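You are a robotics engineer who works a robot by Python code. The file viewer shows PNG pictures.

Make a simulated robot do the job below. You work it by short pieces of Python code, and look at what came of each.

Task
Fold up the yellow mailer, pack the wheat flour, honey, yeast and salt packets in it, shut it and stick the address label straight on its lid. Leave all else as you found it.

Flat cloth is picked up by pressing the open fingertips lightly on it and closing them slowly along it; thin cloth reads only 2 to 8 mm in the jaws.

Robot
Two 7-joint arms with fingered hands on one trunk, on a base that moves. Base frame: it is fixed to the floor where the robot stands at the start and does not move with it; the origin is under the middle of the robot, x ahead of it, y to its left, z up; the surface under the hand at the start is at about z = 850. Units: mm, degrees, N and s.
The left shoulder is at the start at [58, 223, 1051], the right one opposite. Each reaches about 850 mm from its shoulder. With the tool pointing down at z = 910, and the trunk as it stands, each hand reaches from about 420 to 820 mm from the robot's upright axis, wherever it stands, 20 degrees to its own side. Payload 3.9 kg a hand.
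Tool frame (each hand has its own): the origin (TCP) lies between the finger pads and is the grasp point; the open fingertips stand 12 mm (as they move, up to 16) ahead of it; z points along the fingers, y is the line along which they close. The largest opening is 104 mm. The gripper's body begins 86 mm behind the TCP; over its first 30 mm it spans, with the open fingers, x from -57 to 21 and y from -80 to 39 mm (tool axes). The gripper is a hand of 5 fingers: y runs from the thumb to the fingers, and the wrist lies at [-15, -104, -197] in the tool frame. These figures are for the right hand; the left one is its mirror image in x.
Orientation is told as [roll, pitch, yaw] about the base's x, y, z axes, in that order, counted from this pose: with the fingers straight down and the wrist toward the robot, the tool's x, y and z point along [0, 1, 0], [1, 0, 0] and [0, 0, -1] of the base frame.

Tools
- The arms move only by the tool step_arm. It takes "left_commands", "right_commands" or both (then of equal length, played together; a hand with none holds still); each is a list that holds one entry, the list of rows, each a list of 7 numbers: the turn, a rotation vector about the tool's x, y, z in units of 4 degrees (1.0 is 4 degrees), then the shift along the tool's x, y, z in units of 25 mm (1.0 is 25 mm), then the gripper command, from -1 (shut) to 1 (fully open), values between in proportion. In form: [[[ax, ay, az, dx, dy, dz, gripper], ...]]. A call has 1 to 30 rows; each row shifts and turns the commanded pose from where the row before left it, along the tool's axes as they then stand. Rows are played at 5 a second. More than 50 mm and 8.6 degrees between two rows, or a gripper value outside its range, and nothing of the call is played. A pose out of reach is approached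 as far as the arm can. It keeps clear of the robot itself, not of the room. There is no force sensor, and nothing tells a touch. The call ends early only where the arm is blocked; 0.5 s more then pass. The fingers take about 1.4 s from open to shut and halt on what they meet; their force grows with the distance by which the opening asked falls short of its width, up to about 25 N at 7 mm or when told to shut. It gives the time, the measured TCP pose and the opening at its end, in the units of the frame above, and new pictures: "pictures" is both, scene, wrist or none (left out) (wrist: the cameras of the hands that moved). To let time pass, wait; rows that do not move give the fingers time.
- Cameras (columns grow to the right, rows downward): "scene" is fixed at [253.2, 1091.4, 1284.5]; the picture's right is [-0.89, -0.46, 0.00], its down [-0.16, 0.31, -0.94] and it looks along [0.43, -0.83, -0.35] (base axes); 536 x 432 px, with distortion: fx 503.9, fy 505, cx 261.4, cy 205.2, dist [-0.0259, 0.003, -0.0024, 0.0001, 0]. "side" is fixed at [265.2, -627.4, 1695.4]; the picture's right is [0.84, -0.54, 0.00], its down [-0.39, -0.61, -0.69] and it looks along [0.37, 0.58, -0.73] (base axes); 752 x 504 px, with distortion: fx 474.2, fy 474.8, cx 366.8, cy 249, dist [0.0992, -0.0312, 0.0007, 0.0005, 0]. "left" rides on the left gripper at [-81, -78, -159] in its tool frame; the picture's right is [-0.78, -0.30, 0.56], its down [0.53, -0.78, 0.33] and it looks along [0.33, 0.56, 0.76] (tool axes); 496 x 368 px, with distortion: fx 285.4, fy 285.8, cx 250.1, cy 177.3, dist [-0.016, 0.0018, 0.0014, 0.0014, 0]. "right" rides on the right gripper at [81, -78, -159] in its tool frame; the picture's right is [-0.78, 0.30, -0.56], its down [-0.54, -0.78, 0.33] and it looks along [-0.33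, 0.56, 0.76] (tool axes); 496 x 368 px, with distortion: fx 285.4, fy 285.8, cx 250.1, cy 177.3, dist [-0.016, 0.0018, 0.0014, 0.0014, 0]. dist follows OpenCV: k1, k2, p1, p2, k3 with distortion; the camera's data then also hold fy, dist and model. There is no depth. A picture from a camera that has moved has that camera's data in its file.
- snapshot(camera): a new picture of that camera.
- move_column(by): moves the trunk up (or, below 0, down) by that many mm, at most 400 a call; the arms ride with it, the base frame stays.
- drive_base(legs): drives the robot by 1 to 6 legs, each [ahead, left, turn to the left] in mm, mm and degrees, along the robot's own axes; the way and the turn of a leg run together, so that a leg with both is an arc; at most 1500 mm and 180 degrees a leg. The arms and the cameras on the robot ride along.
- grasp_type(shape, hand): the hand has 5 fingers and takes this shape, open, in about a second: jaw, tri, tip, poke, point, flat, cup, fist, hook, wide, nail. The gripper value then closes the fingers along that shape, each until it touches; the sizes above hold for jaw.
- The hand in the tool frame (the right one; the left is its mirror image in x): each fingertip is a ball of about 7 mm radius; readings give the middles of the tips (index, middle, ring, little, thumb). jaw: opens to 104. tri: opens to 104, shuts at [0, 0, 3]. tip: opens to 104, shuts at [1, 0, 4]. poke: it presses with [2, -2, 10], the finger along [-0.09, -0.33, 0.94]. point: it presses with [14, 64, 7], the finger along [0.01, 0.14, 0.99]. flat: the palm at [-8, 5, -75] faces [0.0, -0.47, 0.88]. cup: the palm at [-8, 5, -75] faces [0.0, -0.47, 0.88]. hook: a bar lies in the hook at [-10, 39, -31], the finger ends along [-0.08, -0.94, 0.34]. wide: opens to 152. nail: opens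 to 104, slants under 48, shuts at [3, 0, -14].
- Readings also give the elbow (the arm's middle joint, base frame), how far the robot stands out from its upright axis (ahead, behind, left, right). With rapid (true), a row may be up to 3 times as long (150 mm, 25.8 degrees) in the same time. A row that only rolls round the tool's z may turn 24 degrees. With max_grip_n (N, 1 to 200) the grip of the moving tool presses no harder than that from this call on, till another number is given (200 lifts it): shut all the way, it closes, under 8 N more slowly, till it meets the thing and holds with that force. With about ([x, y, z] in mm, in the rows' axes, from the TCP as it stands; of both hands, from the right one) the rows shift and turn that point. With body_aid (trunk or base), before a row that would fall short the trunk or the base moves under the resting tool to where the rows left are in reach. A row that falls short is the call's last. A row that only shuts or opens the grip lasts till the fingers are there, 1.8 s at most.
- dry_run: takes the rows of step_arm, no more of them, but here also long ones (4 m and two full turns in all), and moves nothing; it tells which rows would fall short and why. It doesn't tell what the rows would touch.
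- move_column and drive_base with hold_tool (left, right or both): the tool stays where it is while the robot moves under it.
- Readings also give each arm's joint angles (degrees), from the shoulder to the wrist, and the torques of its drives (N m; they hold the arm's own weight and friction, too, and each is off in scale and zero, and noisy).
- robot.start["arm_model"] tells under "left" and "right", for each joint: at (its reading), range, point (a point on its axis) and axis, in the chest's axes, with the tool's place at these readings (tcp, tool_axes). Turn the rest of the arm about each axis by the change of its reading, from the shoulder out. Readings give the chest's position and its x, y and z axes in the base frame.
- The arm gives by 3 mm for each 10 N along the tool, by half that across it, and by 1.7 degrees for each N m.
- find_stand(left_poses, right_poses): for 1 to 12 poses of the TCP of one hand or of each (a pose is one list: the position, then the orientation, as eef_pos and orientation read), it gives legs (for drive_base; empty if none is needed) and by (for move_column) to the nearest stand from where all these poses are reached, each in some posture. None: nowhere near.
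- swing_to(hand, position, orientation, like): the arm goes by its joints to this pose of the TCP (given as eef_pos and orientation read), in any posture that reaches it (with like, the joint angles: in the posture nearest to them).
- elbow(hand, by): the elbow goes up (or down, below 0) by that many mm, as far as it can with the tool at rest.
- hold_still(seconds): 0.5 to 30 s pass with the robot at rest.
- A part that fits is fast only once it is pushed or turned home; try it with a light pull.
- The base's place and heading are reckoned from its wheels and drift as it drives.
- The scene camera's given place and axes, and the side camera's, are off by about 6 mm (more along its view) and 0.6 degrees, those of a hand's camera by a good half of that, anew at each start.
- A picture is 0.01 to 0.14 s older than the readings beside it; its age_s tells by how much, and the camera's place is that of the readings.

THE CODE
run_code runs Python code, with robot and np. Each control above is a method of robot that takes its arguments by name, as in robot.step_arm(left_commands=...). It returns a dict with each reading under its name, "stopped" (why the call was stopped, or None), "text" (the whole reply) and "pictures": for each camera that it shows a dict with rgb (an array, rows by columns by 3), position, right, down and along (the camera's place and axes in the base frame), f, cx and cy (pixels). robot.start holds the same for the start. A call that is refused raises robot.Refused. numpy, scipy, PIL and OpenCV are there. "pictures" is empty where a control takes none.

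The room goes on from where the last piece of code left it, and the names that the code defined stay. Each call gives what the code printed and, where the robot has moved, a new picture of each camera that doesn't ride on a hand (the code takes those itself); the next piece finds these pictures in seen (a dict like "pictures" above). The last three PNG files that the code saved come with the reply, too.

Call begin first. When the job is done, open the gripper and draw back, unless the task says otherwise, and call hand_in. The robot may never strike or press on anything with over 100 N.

Request:
begin()

```text
The code runs in /workdir/runs/start0.
time: 0.0
left_eef_pos: [483.3, 306.9, 1015.0]
left_orientation: [-0.1, 0.1, 0.0]
left_width: 103.7
left_shape: jaw
left_fingertips: [[-5.8, 57.7, 3.1], [11.3, 59.2, 4.2], [27.8, 59.8, 0.4], [42.9, 57.0, -18.4], [-0.3, -59.0, 1.6]]
left_joint angles: [74.7, 50.0, -20.6, 115.5, 62.0, -115.2, 36.2]
left_joint torques: [10.48, 5.29, 3.1, 1.11, -0.22, 0.82, 0.01]
left_elbow: [262.1, 469.7, 974.8]
right_eef_pos: [521.8, -112.6, 1091.2]
right_orientation: [0.0, 0.1, 0.0]
right_width: 103.4
right_shape: jaw
right_fingertips: [[5.9, 58.0, 2.6], [-11.1, 58.6, 3.5], [-28.3, 59.3, 0.3], [-43.8, 57.3, -19.3], [0.0, -58.5, 2.1]]
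right_joint angles: [108.9, 28.2, -56.4, 98.9, -112.6, 111.5, -120.9]
right_joint torques: [14.59, 0.34, 5.61, 0.32, -0.41, -0.46, -0.42]
right_elbow: [350.7, -363.6, 1109.9]
trunk travel left (down, up): [-175.0, 216.0]
robot x, y, heading: [1.1, 1.5, 0.0]
stands out: [598.0, 423.0, 551.0, 439.0]
chest position: [19.6, 1.3, 1057.8]
chest axes: [[0.9857, -0.0001, -0.1686], [0.0, 1.0, -0.0008], [0.1686, 0.0008, 0.9857]]
at 0 s; pictures: scene, side
```

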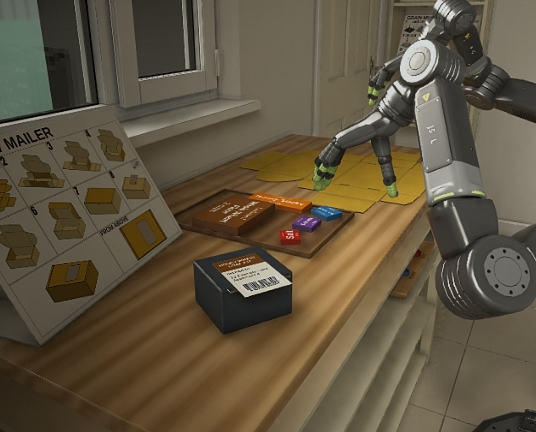

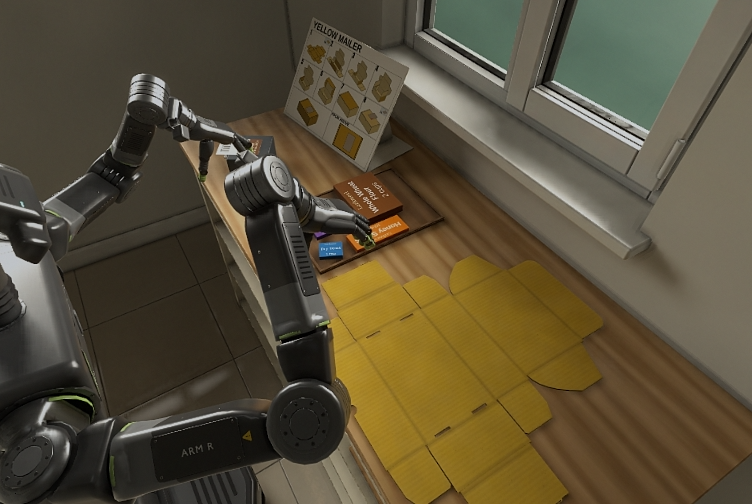

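```python
from PIL import Image
import cv2, json
print(robot.start.keys())
print(json.dumps({k:v for k,v in robot.start.items() if k not in ('pictures','text')}, default=str)[:5000])
def save(p,name,s=1,crop=None):
    im=Image.fromarray(np.asarray(p['rgb'] if isinstance(p,dict) else p).astype(np.uint8))
    if crop: im=im.crop(crop)
    if s!=1: im=im.resize((int(im.width*s),int(im.height*s)),Image.LANCZOS)
    im.save(name)
L=robot.snapshot(camera='left'); R=robot.snapshot(camera='right')
print(L.keys()); print({k:v for k,v in L['pictures']['left'].items() if k!='rgb'})
save(L['pictures']['left'],'l.png',2); save(R['pictures']['right'],'r.png',2)
save(robot.start['pictures']['side'],'card.png',6,(275,10,425,180))
```

```text
dict_keys(['stopped', 'text', 'time', 'left_eef_pos', 'left_orientation', 'left_width', 'left_shape', 'left_fingertips', 'left_joint angles', 'left_joint torques', 'left_elbow', 'right_eef_pos', 'right_orientation', 'right_width', 'right_shape', 'right_fingertips', 'right_joint angles', 'right_joint torques', 'right_elbow', 'trunk travel left (down, up)', 'robot x, y, heading', 'stands out', 'chest position', 'chest axes', 'pictures', 'arm_model'])
{"stopped": null, "time": 0.0, "left_eef_pos": [483.3, 306.9, 1015.0], "left_orientation": [-0.1, 0.1, 0.0], "left_width": 103.7, "left_shape": "jaw", "left_fingertips": [[-5.8, 57.7, 3.1], [11.3, 59.2, 4.2], [27.8, 59.8, 0.4], [42.9, 57.0, -18.4], [-0.3, -59.0, 1.6]], "left_joint angles": [74.7, 50.0, -20.6, 115.5, 62.0, -115.2, 36.2], "left_joint torques": [10.48, 5.29, 3.1, 1.11, -0.22, 0.82, 0.01], "left_elbow": [262.1, 469.7, 974.8], "right_eef_pos": [521.8, -112.6, 1091.2], "right_orientation": [0.0, 0.1, 0.0], "right_width": 103.4, "right_shape": "jaw", "right_fingertips": [[5.9, 58.0, 2.6], [-11.1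, 58.6, 3.5], [-28.3, 59.3, 0.3], [-43.8, 57.3, -19.3], [0.0, -58.5, 2.1]], "right_joint angles": [108.9, 28.2, -56.4, 98.9, -112.6, 111.5, -120.9], "right_joint torques": [14.59, 0.34, 5.61, 0.32, -0.41, -0.46, -0.42], "right_elbow": [350.7, -363.6, 1109.9], "trunk travel left (down, up)": [-175.0, 216.0], "robot x, y, heading": [1.1, 1.5, 0.0], "stands out": [598.0, 423.0, 551.0, 439.0], "chest position": [19.6, 1.3, 1057.8], "chest axes": [[0.9857, -0.0001, -0.1686], [0.0, 1.0, -0.0008], [0.1686, 0.0008, 0.9857]], "arm_model": {"left": {"at": [74.66, 50.01, -20.62, 115.47, 61.96, -115.24, 36.22], "range": [[-66.0, 170.0], [-23.0, 147.0], [-147.0, 147.0], [2.0, 144.0], [-164.0, 164.0], [-115.0, 115.0], [-172.0, 172.0]], "point": [[37.7, 152.7, 0.5], [37.6, 222.2, 0.5], [98.6, 297.5, -16.0], [250.9, 468.7, -37.9], [284.8, 428.9, 46.0], [324.0, 319.0, 215.3], [364.0, 319.0, 177.6]], "axis": [[0.0001, -1.0, -0.0008], [0.2624, -0.0008, 0.965], [-0.6201, -0.7663, 0.168], [0.5996, -0.601, -0.5284], [-0.1902, 0.5344, -0.8236], [-0.4042, -0.8071, -0.4304], [-0.7281, -0.0008, 0.6854]], "slides": [false, false, false, false, false, false, false], "tcp": [460.2, 304.1, 38.5], "tool_axes": [[-0.0009, 1.0, 0.0002], [0.9856, 0.0009, 0.169], [0.169, 0.0003, -0.9856]]}, "right": {"at": [108.88, 28.18, -56.43, 98.9, -112.6, 111.46, -120.88], "range": [[-66.0, 170.0], [-23.0, 147.0], [-147.0, 147.0], [2.0, 144.0], [-164.0, 164.0], [-115.0, 115.0], [-172.0, 172.0]], "point": [[37.7, -154.4, 0.2], [37.7, -223.9, 0.2], [119.6, -270.4, 28.3], [314.6, -364.0, 107.1], [337.5, -293.8, 172.8], [350.0, -129.7, 296.0], [390.0, -129.6, 258.3]], "axis": [[0.0001, -1.0, -0.0008], [0.3256, 0.0008, -0.9455], [0.8335, -0.4724, 0.2866], [-0.5181, -0.488, 0.7024], [0.0606, 0.7982, 0.5993], [-0.5886, 0.5135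, -0.6244], [0.7281, 0.001, -0.6855]], "slides": [false, false, false, false, false, false, false], "tcp": [486.3, -114.5, 119.2], "tool_axes": [[-0.0006, 1.0, 0.0009], [0.9856, 0.0004, 0.169], [0.169, 0.001, -0.9856]]}}}
dict_keys(['stopped', 'text', 'taken', 'pictures'])
{'position': array([ 404.5,  224.3, 1174.2]), 'right': array([-0.2961, -0.7771, -0.5554]), 'down': array([-0.7785,  0.5333, -0.3311]), 'along': array([ 0.5535,  0.3343, -0.7629]), 'f': 285.4, 'cx': 250.1, 'cy': 177.3, 'fy': 285.8, 'dist': array([-0.016 ,  0.0018,  0.0014,  0.0014,  0.    ]), 'model': 'radial', 'age_s': 0.056}
at 0 s; pictures: l.png, r.png, card.png
```

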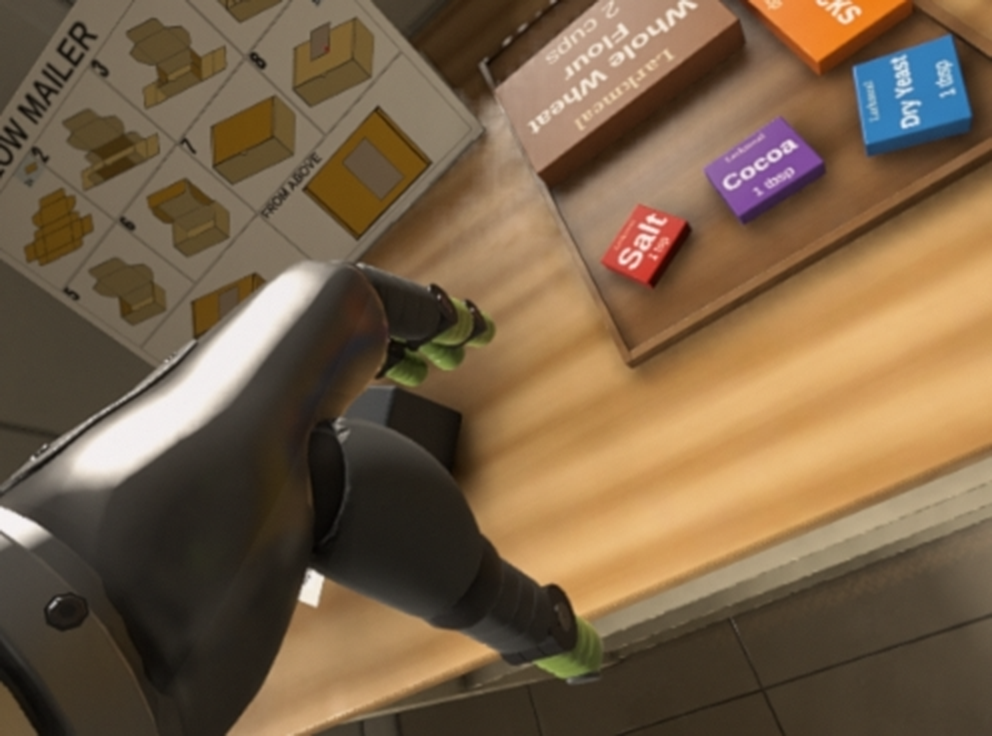

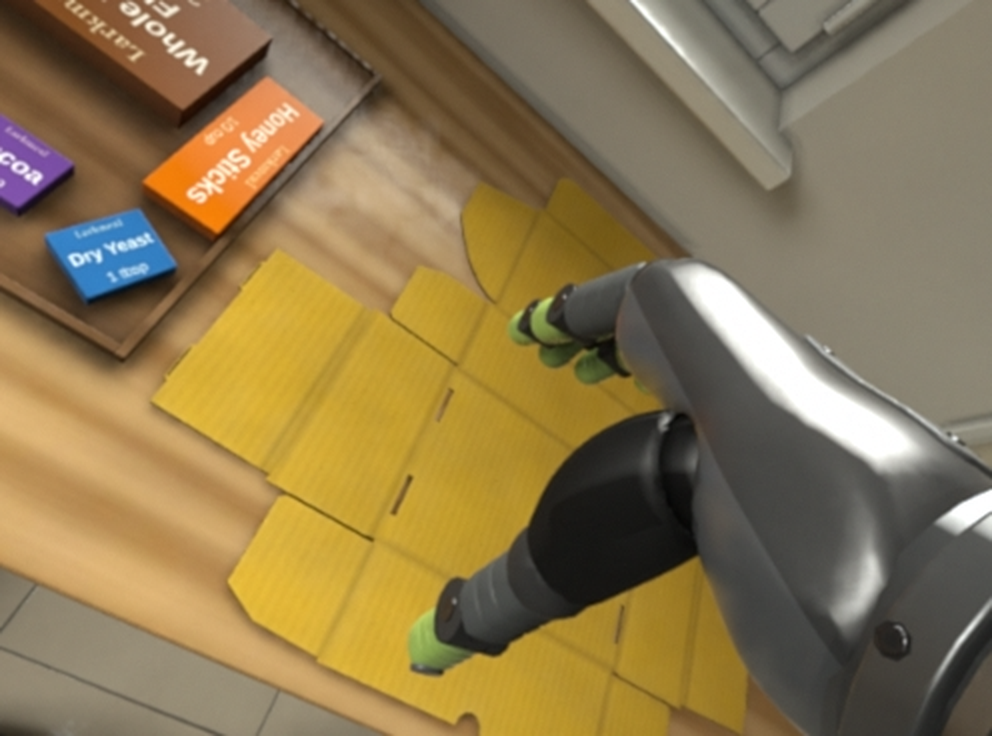

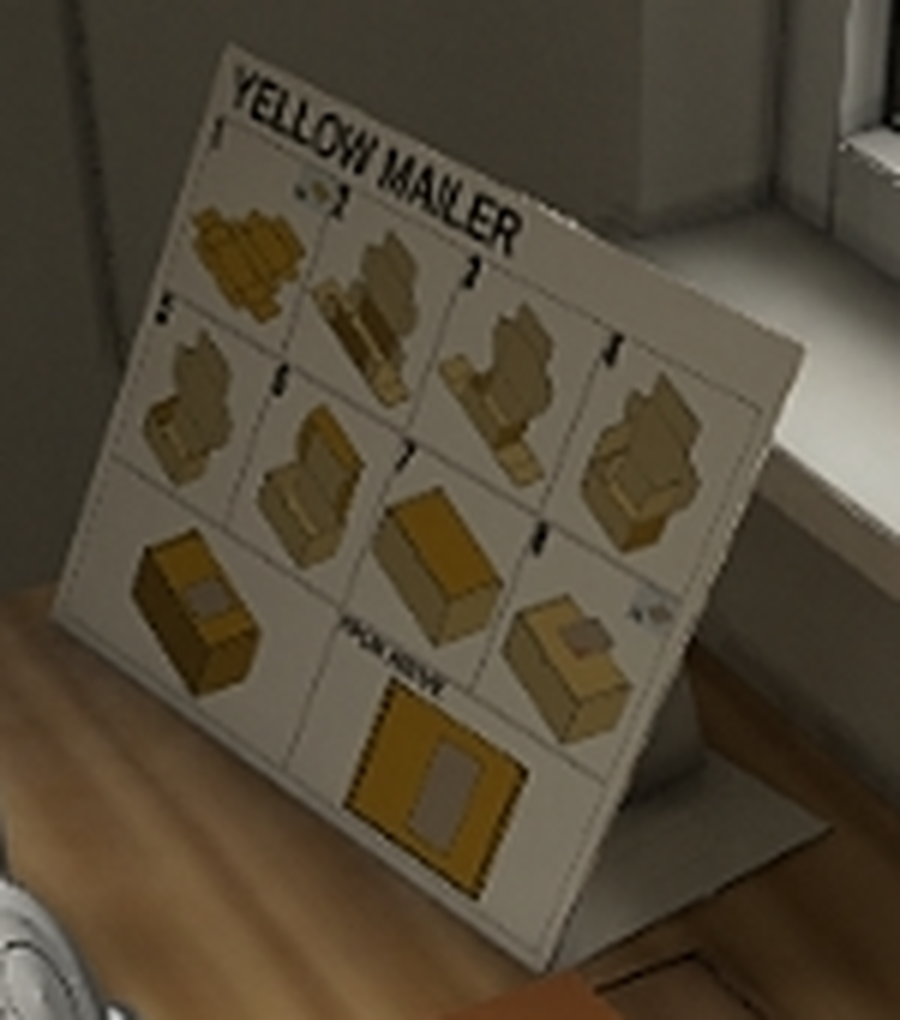

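```python
import time
from scipy.spatial.transform import Rotation as Rot
R0=np.array([[0,1,0],[1,0,0],[0,0,-1.]]).T
def o2R(o): return Rot.from_euler('xyz',o,degrees=True).as_matrix()@R0
def R2o(R): return Rot.from_matrix(R@R0.T).as_euler('xyz',degrees=True)
def Kd(p):
    K=np.array([[p['f'],0,p['cx']],[0,p.get('fy',p['f']),p['cy']],[0,0,1.]]); d=np.array(p.get('dist',np.zeros(5)),float); return K,d
def CR(p): return np.array([p['right'],p['down'],p['along']],float)
def ray(p,uv):
    K,d=Kd(p); n=cv2.undistortPoints(np.array(uv,float).reshape(-1,1,2),K,d).reshape(-1,2)
    v=np.c_[n,np.ones(len(n))]@CR(p); return v/np.linalg.norm(v,axis=1)[:,None]
def onz(p,uv,z):
    r=ray(p,uv); o=np.array(p['position'],float); t=(z-o[2])/r[:,2]; return o+r*t[:,None]
def proj(p,P):
    K,d=Kd(p); P=np.array(P,float).reshape(-1,3); c=(P-np.array(p['position']))@CR(p).T
    return cv2.projectPoints(c,np.zeros(3),np.zeros(3),K,d)[0].reshape(-1,2)
def tri(obs):
    A=np.zeros((3,3));b=np.zeros(3)
    for p,uv in obs:
        r=ray(p,[uv])[0]; M=np.eye(3)-np.outer(r,r); A+=M; b+=M@np.array(p['position'])
    X=np.linalg.solve(A,b)
    return X,[np.round(proj(p,X)[0]-uv,1) for p,uv in obs]
def ortho(p,z,xr,yr,s=1.5,grid=50):
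    # top view: up = +x, left = +y
    xs=np.arange(xr[1],xr[0],-1/s); ys=np.arange(yr[1],yr[0],-1/s)
    X,Y=np.meshgrid(xs,ys,indexing='ij'); P=np.c_[X.ravel(),Y.ravel(),np.full(X.size,z)]
    c=(P-np.array(p['position']))@CR(p).T
    K,d=Kd(p); zz=np.maximum(c[:,2],1e-3); a=c[:,0]/zz; b=c[:,1]/zz; r2=a*a+b*b
    k=1+d[0]*r2+d[1]*r2*r2
    u=K[0,0]*(a*k+2*d[2]*a*b+d[3]*(r2+2*a*a))+K[0,2]; v=K[1,1]*(b*k+d[2]*(r2+2*b*b)+2*d[3]*a*b)+K[1,2]
    bad=(c[:,2]<1)|(r2>2.0); u[bad]=-10; v[bad]=-10
    im=cv2.remap(np.ascontiguousarray(p['rgb']).astype(np.uint8),u.reshape(X.shape).astype(np.float32),v.reshape(X.shape).astype(np.float32),cv2.INTER_CUBIC)
    if grid:
        ov=im.copy()
        for x in np.arange(np.ceil(xr[0]/grid)*grid,xr[1],grid):
            r=int(round((xr[1]-x)*s)); cv2.line(ov,(0,r),(im.shape[1],r),(0,255,255),1)
        for y in np.arange(np.ceil(yr[0]/grid)*grid,yr[1],grid):
            cc=int(round((yr[1]-y)*s)); cv2.line(ov,(cc,0),(cc,im.shape[0]),(0,255,255),1)
        im=cv2.addWeighted(ov,0.25,im,0.75,0)
        for x in np.arange(np.ceil(xr[0]/grid)*grid,xr[1],grid):
            r=int(round((xr[1]-x)*s)); cv2.putText(im,str(int(x)),(2,r-2),0,0.4,(255,255,255),1)
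        for y in np.arange(np.ceil(yr[0]/grid)*grid,yr[1],grid):
            cc=int(round((yr[1]-y)*s)); cv2.putText(im,str(int(y)),(cc+2,12),0,0.4,(255,255,255),1)
    return im
def snap(c): return robot.snapshot(camera=c)['pictures'][c]
S0=robot.start['pictures']['side']; C0=robot.start['pictures']['scene']; L0=L['pictures']['left']; Rr0=R['pictures']['right']
save(ortho(S0,850,(350,1050),(-550,750),0.9),'o1.png')
save(ortho(Rr0,850,(350,1050),(-550,350),1.2),'o2.png')
save(ortho(C0,850,(350,1050),(-550,750),0.9),'o3.png')
```

```text
at 0 s; pictures: o1.png, o2.png, o3.png
```

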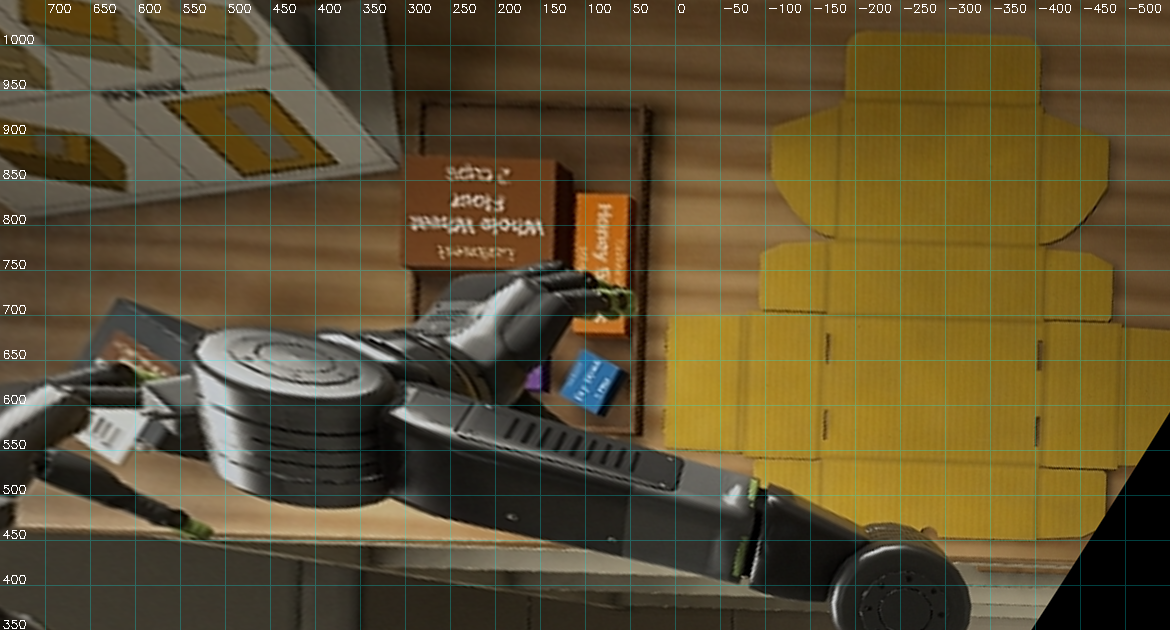

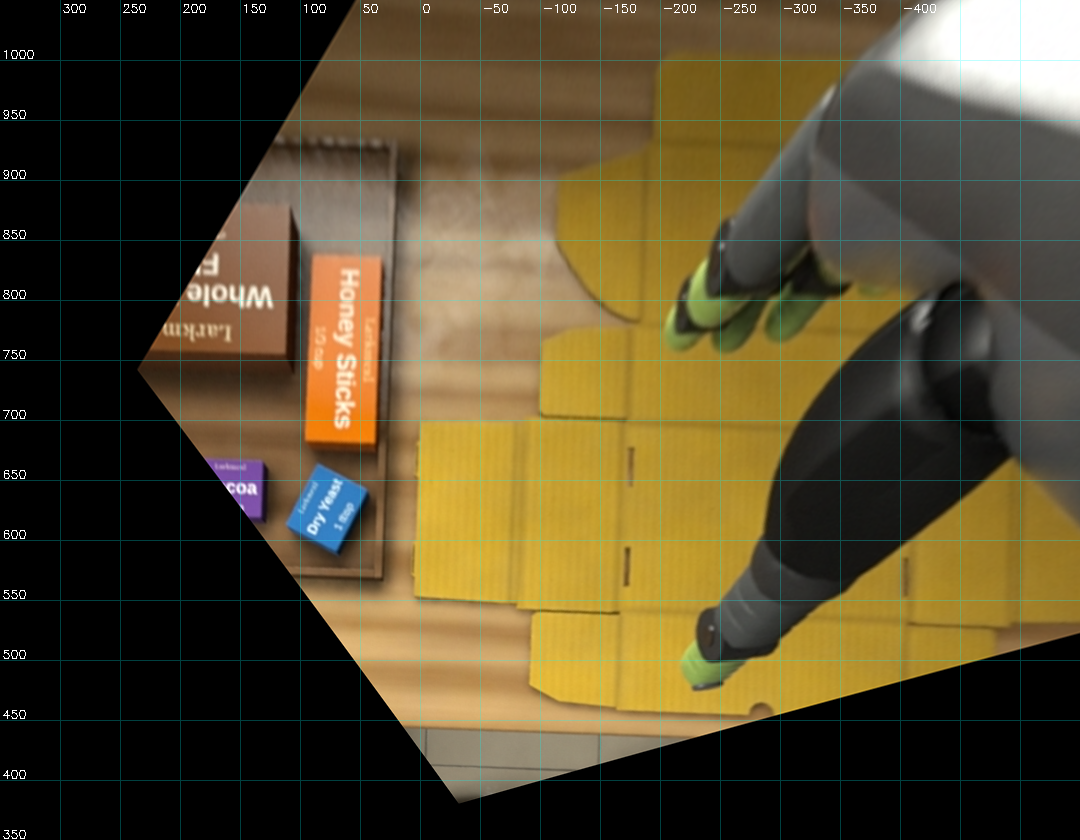

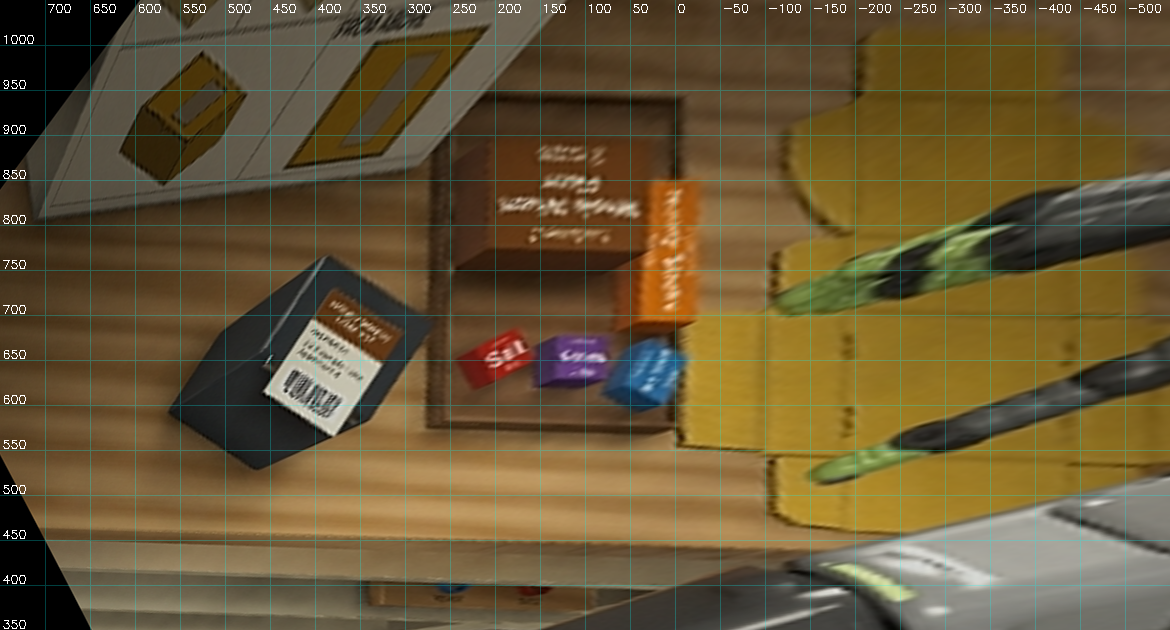

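```python
print(tri([(S0,(409,68)),(C0,(111,105))]),tri([(S0,(365.5,171.5)),(C0,(182,233))]),tri([(S0,(283.5,112.5)),(C0,(42,346))]))
ST={k:v for k,v in robot.start.items()}
G={'left':1.0,'right':1.0}
def upd(r):
    for k,v in r.items():
        if k not in('pictures',): ST[k]=v
    return r
def pose(h): return np.array(ST[h+'_eef_pos'],float), o2R(ST[h+'_orientation'])
def show(hs=('left','right')):
    for h in hs: print(h,ST[h+'_eef_pos'],ST[h+'_orientation'],'w',ST[h+'_width'],'J',ST[h+'_joint angles'],'elb',ST[h+'_elbow'])
    print('t',ST['time'],'stopped',ST['stopped'])
def asR(o):
    o=np.array(o,float); return o if o.shape==(3,3) else o2R(o)
def rows_from(p,R,wps):
    rows=[]
    for q,Q,g in wps:
        rows.append(list(Rot.from_matrix(R.T@Q).as_rotvec(degrees=True)/4)+list(R.T@(q-p)/25)+[float(g)]); p,R=q,Q
    return rows
def interp(p,R,q,Q,n):
    rv=Rot.from_matrix(R.T@Q).as_rotvec()
    return [(p+(q-p)*(i/n),R@Rot.from_rotvec(rv*i/n).as_matrix()) for i in range(1,n+1)]
def nrows(p,R,q,Q,v,w):
    return max(1,int(np.ceil(np.linalg.norm(q-p)/v-1e-6)),int(np.ceil(np.degrees(Rot.from_matrix(R.T@Q).magnitude())/w-1e-6)))
CAM={'left':(np.array([-81,-78,-159.]),),'right':(np.array([81,-78,-159.]),)}
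for h,p in (('left',L0),('right',Rr0)):
    P,Rm=pose(h); CAM[h]=(Rm.T@(np.array(p['position'])-P), CR(p)@Rm)
    print(h,np.round(CAM[h][0],1),np.round(CAM[h][1],3))
def campose(h,cpos,target,up):
    a=np.array(target,float)-cpos; a/=np.linalg.norm(a); r=np.cross(a,up); r/=np.linalg.norm(r); d=np.cross(a,r)
    Cw=np.array([r,d,a]); U,_,Vt=np.linalg.svd(Cw.T@CAM[h][1]); Rm=U@Vt
    return np.array(cpos)-Rm@CAM[h][0],Rm
for up in ([0.3,0,1],[0,-1,0.7],[0,1,0.7],[0,-1,2]):
    p,Rm=campose('left',np.array([590,480,1130.]),[890,520,1000],up); print(up,p.round(),R2o(Rm).round())
```

```text
(array([1006.15073421,  315.36517706, 1115.90653921]), [array([0., 0.]), array([-0., -0.])]) (array([859.65211316, 298.70080145, 856.04690941]), [array([-0.4,  0.7]), array([-0.8, -0.8])]) (array([802.89693563, 711.64286477, 854.37299163]), [array([-0.4,  0.9]), array([-1.6, -1.6])])
left [ -82.9  -79.1 -158.9] [[-0.776 -0.295  0.557]
 [ 0.534 -0.778  0.332]
 [ 0.336  0.555  0.761]]
right [  81.1  -77.4 -158.9] [[-0.776  0.296 -0.557]
 [-0.535 -0.777  0.332]
 [-0.334  0.556  0.761]]
[0.3, 0, 1] [ 752.  502. 1021.] [-44. -30.  25.]
[0, -1, 0.7] [ 754.  532. 1037.] [ 14. -22. -26.]
[0, 1, 0.7] [ 762.  473. 1036.] [-87.   2.  61.]
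[0, -1, 2] [ 751.  518. 1025.] [-15. -33.  -1.]
at 0 s; pictures: none, as the robot has not moved
```

```python
def play(W,pictures=None,dry=False,**kw):
    # W: dict hand -> list of (p,R,g), absolute waypoints
    n=max(len(w) for w in W.values())
    for h in W: W[h]=list(W[h])+[W[h][-1]]*(n-len(W[h]))
    r=None
    for i in range(0,n,30):
        a={}
        for h,w in W.items():
            p,R=pose(h) if (i==0 or not dry) else w[i-1][:2]
            a[h+'_commands']=[rows_from(p,R,w[i:i+30])]
        if dry:
            r=robot.dry_run(**a); print(r['text']); return r
        if pictures and i+30>=n: a['pictures']=pictures
        r=upd(robot.step_arm(**a,**kw))
        for h,w in W.items(): G[h]=w[min(n,i+30)-1][2]
        if r['stopped']: print('STOPPED',r['stopped']); break
    return r
def mv(left=None,right=None,v=25,w=6,dry=False,**kw):
    T={h:t for h,t in (('left',left),('right',right)) if t is not None}; n=1; D={}
    for h,t in T.items():
        p,R=pose(h); q=p if t[0] is None else np.array(t[0],float); Q=R if (len(t)<2 or t[1] is None) else asR(t[1]); g=G[h] if len(t)<3 or t[2] is None else t[2]
        D[h]=(p,R,q,Q,g); n=max(n,nrows(p,R,q,Q,v,w))
    if dry: n=min(n,30)
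    W={h:[(a,b,d[4]) for a,b in interp(*d[:4],n)] for h,d in D.items()}
    r=play(W,dry=dry,**kw)
    if not dry:
        for h,d in D.items():
            p,R=pose(h); e=np.linalg.norm(p-d[2]); ea=np.degrees(Rot.from_matrix(R.T@d[3]).magnitude())
            if e>3 or ea>2: print('  off',h,(p-d[2]).round(1),round(ea,1))
    return r
p,Rm=campose('left',np.array([600,500,1150.]),[905,560,960],[0,-1,3]); print(p,R2o(Rm))
mv(left=(p,Rm,-1),dry=True)
r=mv(left=(p,Rm,-1)); print(r['text'])
c=snap('left'); save(c,'l.png',2.5)
```

```text
[ 741.92576779  540.44937376 1021.16768806] [-22.87429124 -24.86244727  10.23521151]
every row is in reach
left fingertips at the last pose, as now bent (base frame): [[793.0, 541.0, 1047.0], [795.0, 557.0, 1041.0], [794.0, 575.0, 1039.0], [782.0, 594.0, 1048.0], [689.0, 529.0, 997.0]]
time: 3.6
left_eef_pos: [741.7, 540.3, 1021.3]
left_orientation: [-23.1, -25.1, 10.4]
left_width: 0.0
left_shape: jaw
left_fingertips: [[-6.3, 3.0, 4.2], [10.3, 4.2, 4.2], [26.6, 4.5, 0.2], [42.4, 5.8, -11.4], [0.2, -9.1, 2.9]]
left_joint angles: [101.9, 38.6, -16.7, 13.5, 64.7, -58.4, -30.1]
left_joint torques: [14.6, -0.8, -0.35, 7.6, 0.62, 0.93, 0.06]
left_elbow: [316.2, 423.4, 1079.2]
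right_eef_pos: [521.5, -112.1, 1091.1]
right_orientation: [-0.1, 0.2, 0.0]
right_width: 103.4
right_shape: jaw
right_fingertips: [[5.9, 58.0, 2.6], [-11.1, 58.6, 3.5], [-28.3, 59.3, 0.3], [-43.8, 57.3, -19.3], [0.0, -58.5, 2.1]]
right_joint angles: [108.9, 28.2, -56.4, 99.1, -112.5, 111.6, -120.8]
right_joint torques: [14.52, -0.21, 5.26, 0.39, -0.43, -0.42, -0.44]
right_elbow: [350.7, -363.6, 1109.9]
left joints allow a turn about the tool's z of: [0.0, 0.0]
trunk travel left (down, up): [-175.0, 216.0]
robot x, y, heading: [1.1, 1.5, 0.0]
stands out: [772.0, 423.0, 656.0, 438.0]
chest position: [21.2, 0.6, 1057.5]
chest axes: [[0.9855, -0.0003, -0.1695], [0.0, 1.0, -0.0015], [0.1695, 0.0015, 0.9855]]
at 4 s; pictures: scene, side, l.png
```

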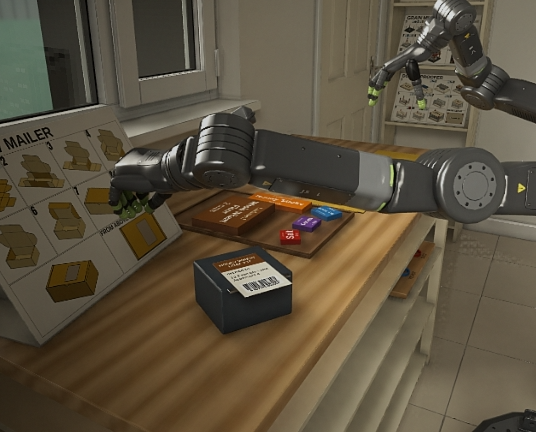

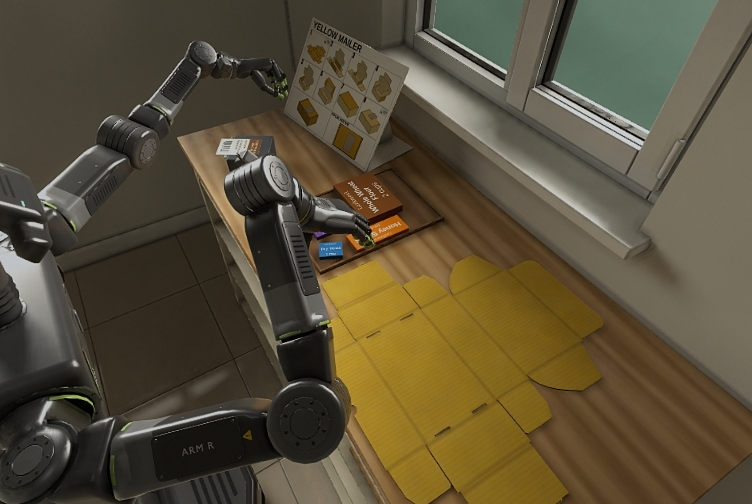

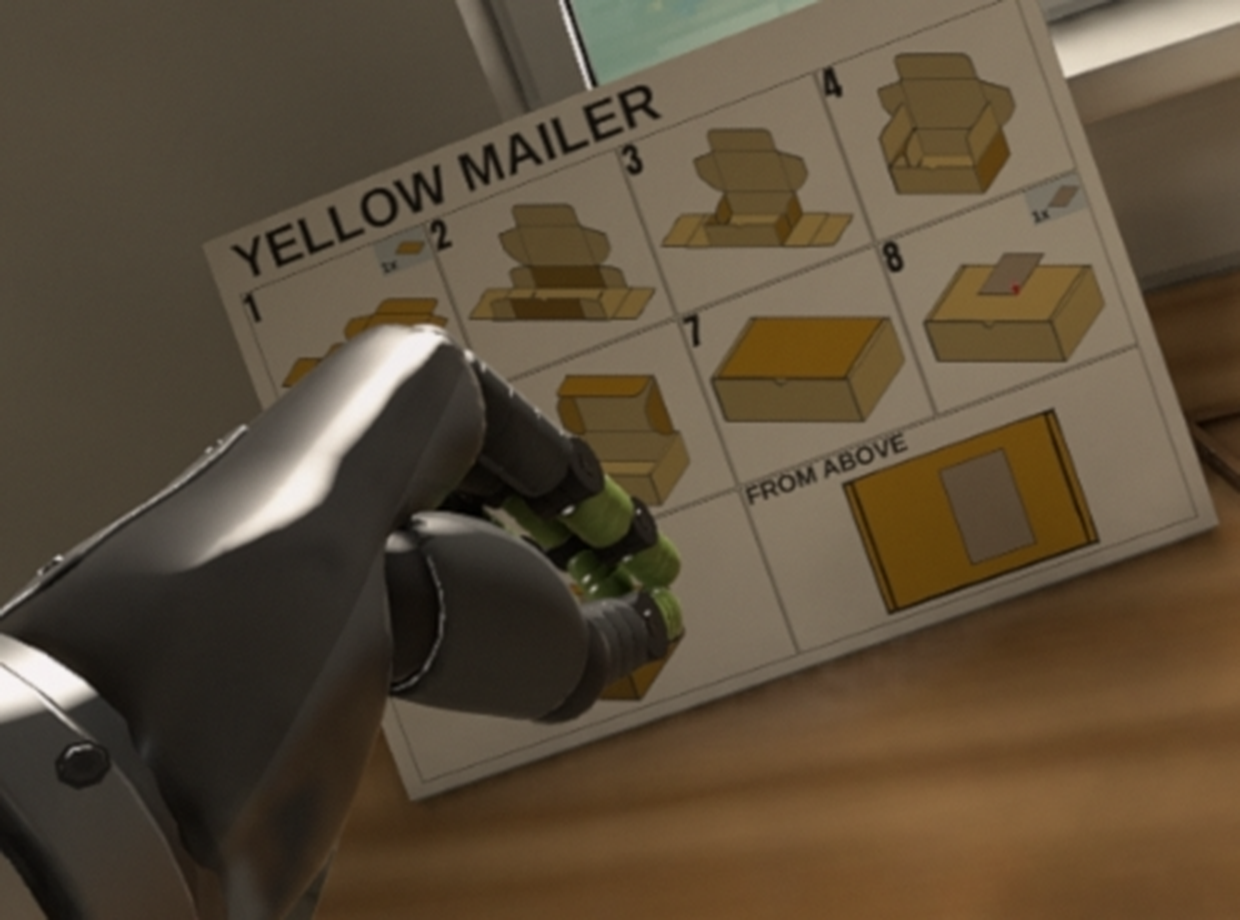

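```python
cardpic=c
def rect(p,P0,ex,ey,W,H,s):
    us=np.arange(0,W,1/s); vs=np.arange(0,H,1/s); U,V=np.meshgrid(us,vs)
    P=np.array(P0)+U.reshape(-1,1)*np.array(ex)+V.reshape(-1,1)*np.array(ey)
    c=(P-np.array(p['position']))@CR(p).T
    K,d=Kd(p); zz=np.maximum(c[:,2],1e-3); a=c[:,0]/zz; b=c[:,1]/zz; r2=a*a+b*b
    k=1+d[0]*r2+d[1]*r2*r2
    u=K[0,0]*(a*k+2*d[2]*a*b+d[3]*(r2+2*a*a))+K[0,2]; v=K[1,1]*(b*k+d[2]*(r2+2*b*b)+2*d[3]*a*b)+K[1,2]
    return cv2.remap(np.ascontiguousarray(p['rgb']).astype(np.uint8),u.reshape(U.shape).astype(np.float32),v.reshape(U.shape).astype(np.float32),cv2.INTER_CUBIC)
BL=np.array([803,712,854.]);BR=np.array([860,299,856.]);TR=np.array([1006,315,1116.])
ex=(BR-BL)/np.linalg.norm(BR-BL); ey=(BR-TR)/np.linalg.norm(BR-TR); TL=BL+TR-BR
def bright(im,g=1.7): return np.clip(im.astype(float)*g,0,255).astype(np.uint8)
save(bright(rect(c,TL-ex*10-ey*10,ex,ey,440,320,3)),'card.png')
save(bright(rect(C0,TL-ex*10-ey*10,ex,ey,440,320,3),2),'card2.png')
```

```text
at 4 s; pictures: card.png, card2.png
```

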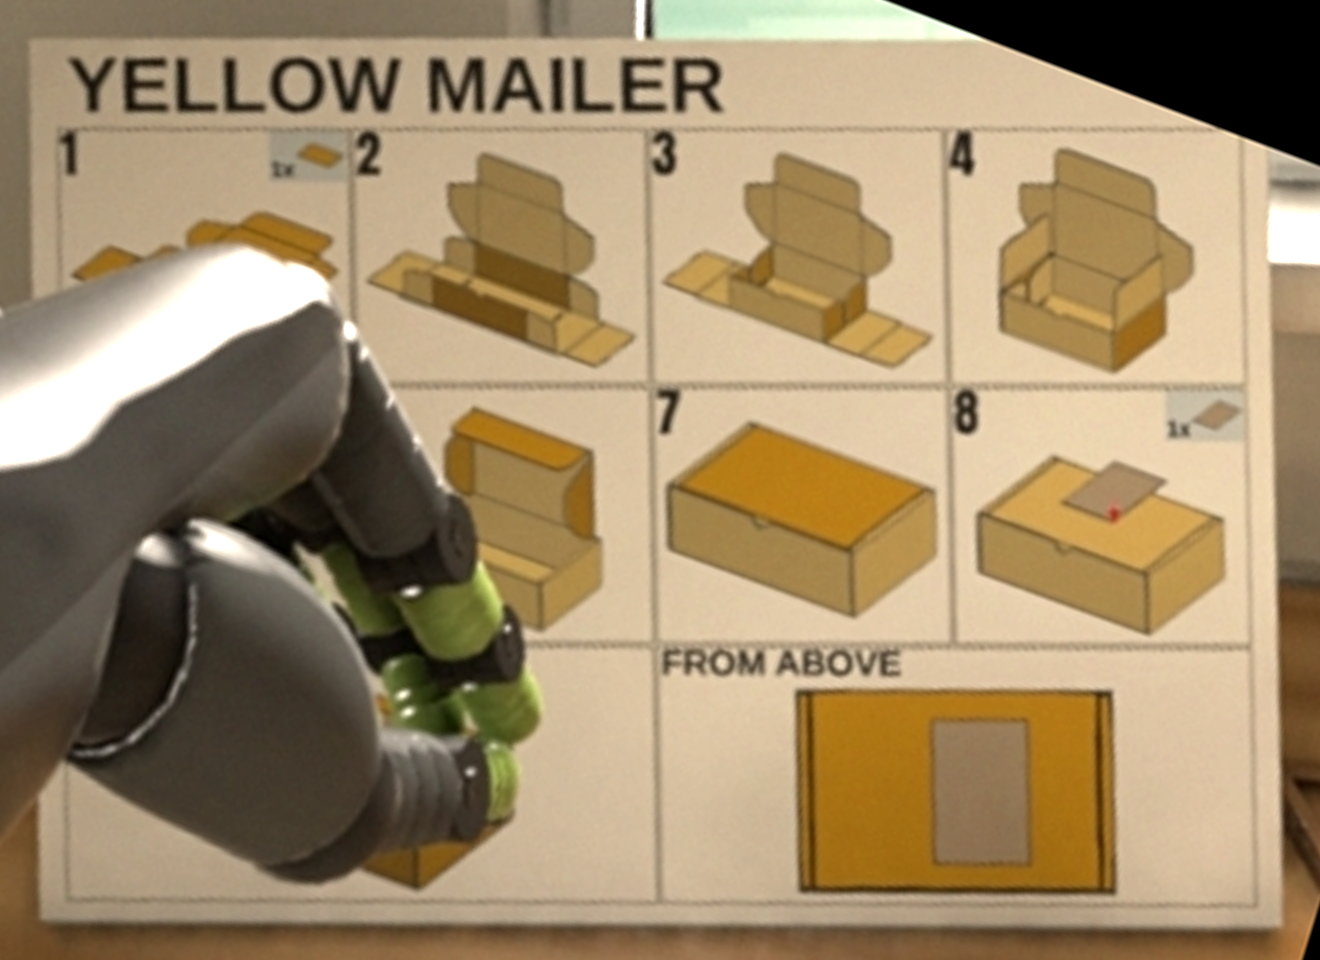

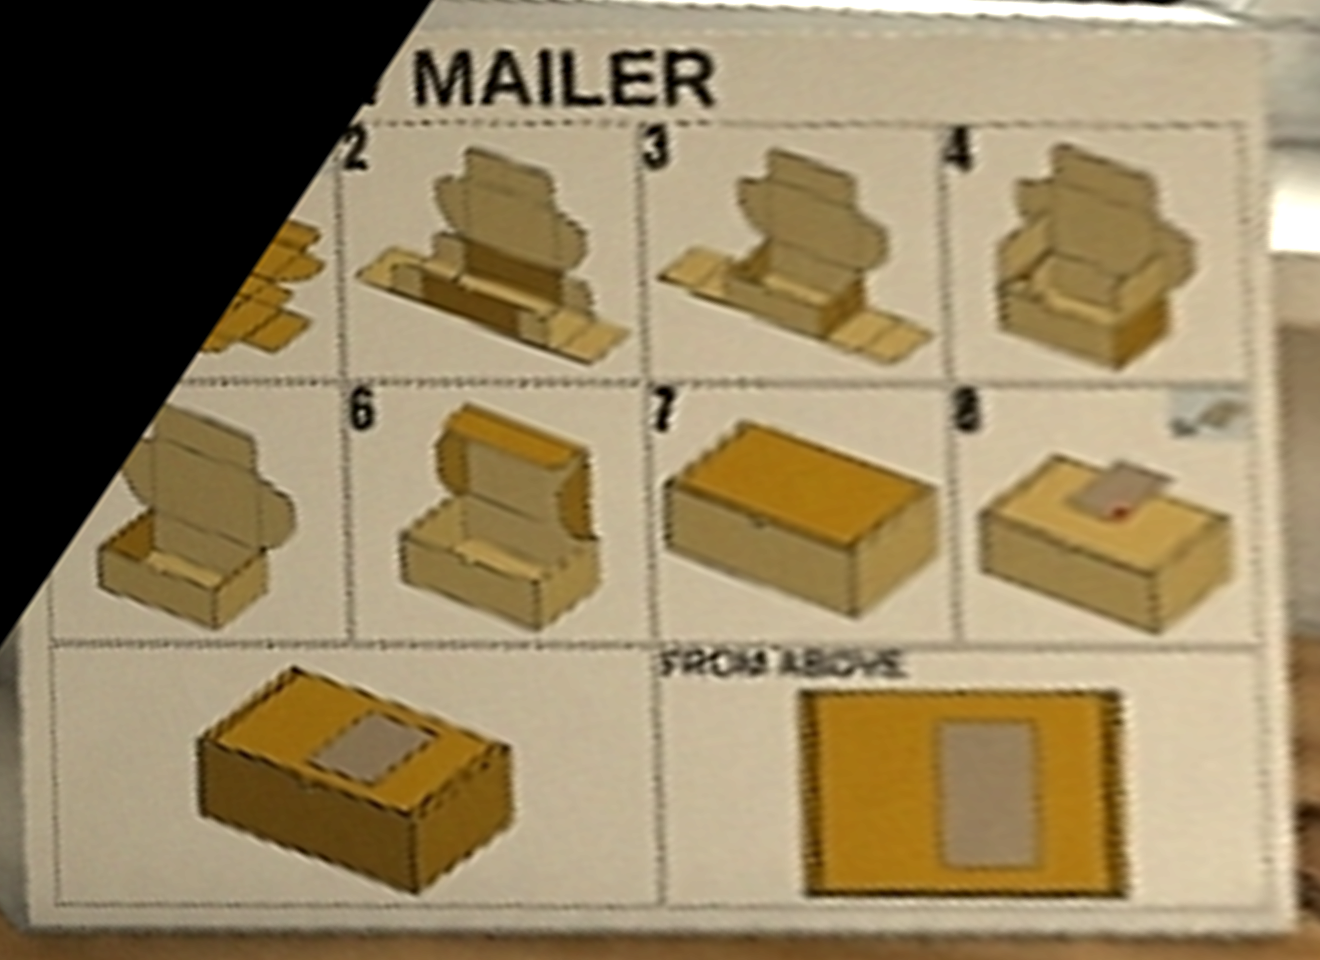

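```python
r=mv(left=([560,440,1080],[0,-20,10],-1)); show()
p,Rm=campose('left',np.array([400,400,1200.]),[600,540,900],[1,-0.7,0]); print(p,R2o(Rm))
r=mv(left=(p,Rm,-1)); show()
c=snap('left'); lab1=c; save(c,'l.png',2)
```

```text
left [559.8, 438.6, 1081.7] [0.4, -19.9, 9.7] w 0.0 J [75.8, 60.9, -19.1, 101.5, 52.3, -91.3, 24.4] elb [214.7, 504.3, 998.8]
right [521.5, -112.3, 1091.1] [-0.1, 0.2, 0.0] w 103.4 J [108.9, 28.2, -56.4, 98.9, -112.5, 111.5, -120.9] elb [348.8, -361.9, 1109.3]
t 6.9 stopped None
[ 473.55577838  492.79417268 1043.93709927] [ 6.90989533  6.75005419 -7.30588939]
left [473.4, 490.3, 1043.0] [6.5, 6.8, -7.5] w 0.0 J [84.7, 69.2, -28.8, 90.0, 73.1, -107.1, -0.4] elb [186.3, 525.9, 1036.6]
right [521.6, -112.3, 1090.9] [-0.1, 0.2, 0.0] w 103.4 J [108.8, 28.2, -56.5, 98.9, -112.6, 111.4, -120.9] elb [348.8, -361.9, 1109.3]
t 8.5 stopped None
at 9 s; pictures: scene, side, l.png
```

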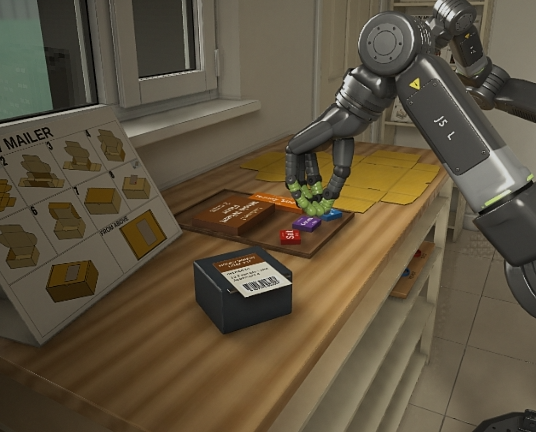

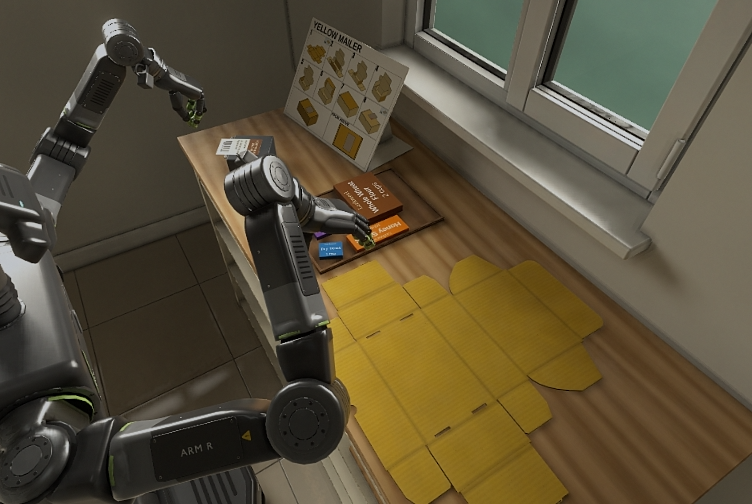

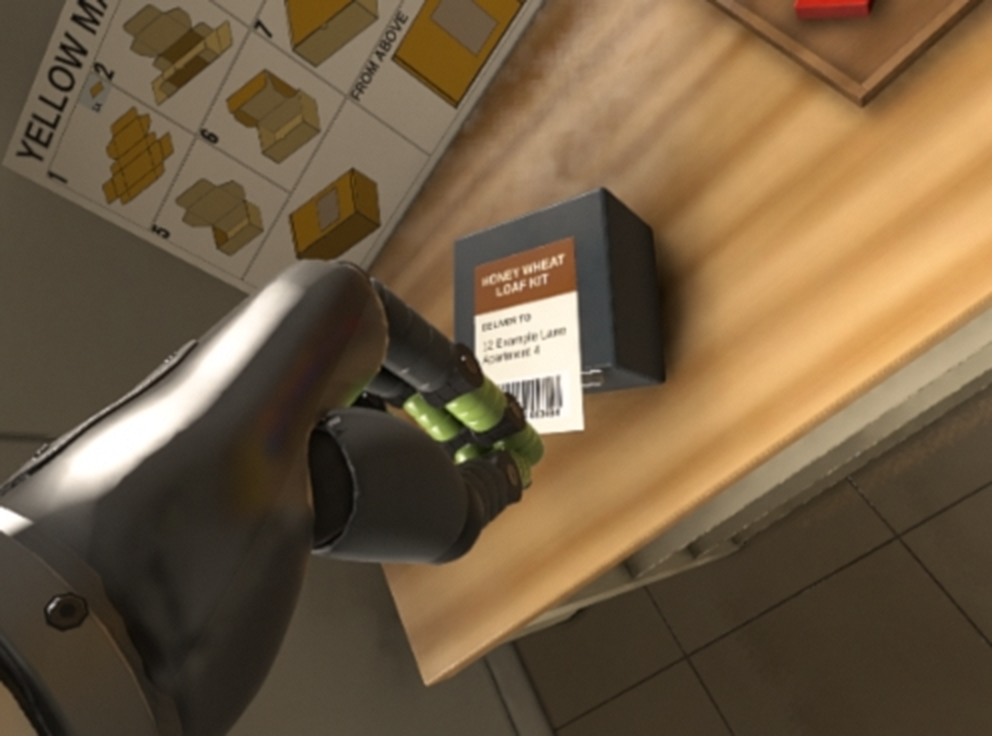

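```python
for z in (0,150,250,350): print(z,onz(S0,[(262,490),(245,470)],z).round(),onz(C0,[(460,428),(480,418)],z).round())
r=mv(left=([520,250,1090],[0,-15,0],-1),right=([520,-250,1090],[0,-15,0],-1)); show()
r=upd(robot.drive_base(legs=[[0,-285,0]])); print(r['text'])
save(snap('left'),'l.png',2);save(snap('right'),'r.png',2)
```

```text
0 [[263.  -1.   0.]
 [240.  87.   0.]] [[ 267. -373.    0.]
 [ 212. -452.    0.]]
150 [[263. -56. 150.]
 [243.  24. 150.]] [[ 265. -202.  150.]
 [ 216. -272.  150.]]
250 [[263. -93. 250.]
 [244. -18. 250.]] [[ 264.  -88.  250.]
 [ 220. -152.  250.]]
350 [[ 264. -130.  350.]
 [ 246.  -60.  350.]] [[263.  26. 350.]
 [223. -32. 350.]]
  off left [-0.4  3.3  0.7] 0.5
left [519.6, 253.3, 1090.7] [0.4, -14.7, 0.1] w 0.0 J [95.3, 50.8, -41.1, 115.0, 60.5, -102.8, 46.0] elb [271.3, 470.3, 1050.6]
right [518.8, -251.3, 1089.4] [-0.1, -15.2, 0.0] w 6.9 J [110.3, 58.2, -61.6, 115.6, -112.2, 91.4, -128.2] elb [241.6, -492.0, 1092.4]
t 11.8 stopped None
time: 14.3
left_eef_pos: [519.8, -39.8, 1090.1]
left_orientation: [0.4, -14.8, 0.0]
left_width: 0.0
left_shape: jaw
left_fingertips: [[-6.4, 4.3, 4.1], [9.9, 1.4, 2.8], [26.6, 4.5, 0.2], [42.4, 5.8, -11.4], [0.8, -1.3, 0.0]]
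left_joint angles: [95.3, 50.8, -41.1, 115.0, 60.4, -102.7, 46.0]
left_joint torques: [10.46, 0.81, 3.76, -0.03, -0.43, 0.81, 0.01]
left_elbow: [276.8, 177.4, 1047.8]
right_eef_pos: [518.6, -542.5, 1088.4]
right_orientation: [-0.1, -15.2, -0.1]
right_width: 0.0
right_shape: jaw
right_fingertips: [[6.8, 4.9, 3.1], [-10.1, 2.4, 2.5], [-27.6, 4.3, -0.2], [-42.5, 5.3, -11.9], [-0.6, 0.4, 1.0]]
right_joint angles: [110.3, 58.2, -61.6, 115.6, -112.2, 91.3, -128.3]
right_joint torques: [10.59, -0.52, 5.8, -0.27, -0.56, -0.66, -0.37]
right_elbow: [243.2, -784.4, 1095.1]
trunk travel left (down, up): [-174.0, 217.0]
robot x, y, heading: [0.8, -293.2, 0.1]
stands out: [555.0, 424.0, 548.0, 569.0]
chest position: [20.3, -291.4, 1056.0]
chest axes: [[0.9856, -0.0007, -0.1692], [0.0009, 1.0, 0.0007], [0.1692, -0.0008, 0.9856]]
at 14 s; pictures: scene, side, l.png, r.png
```

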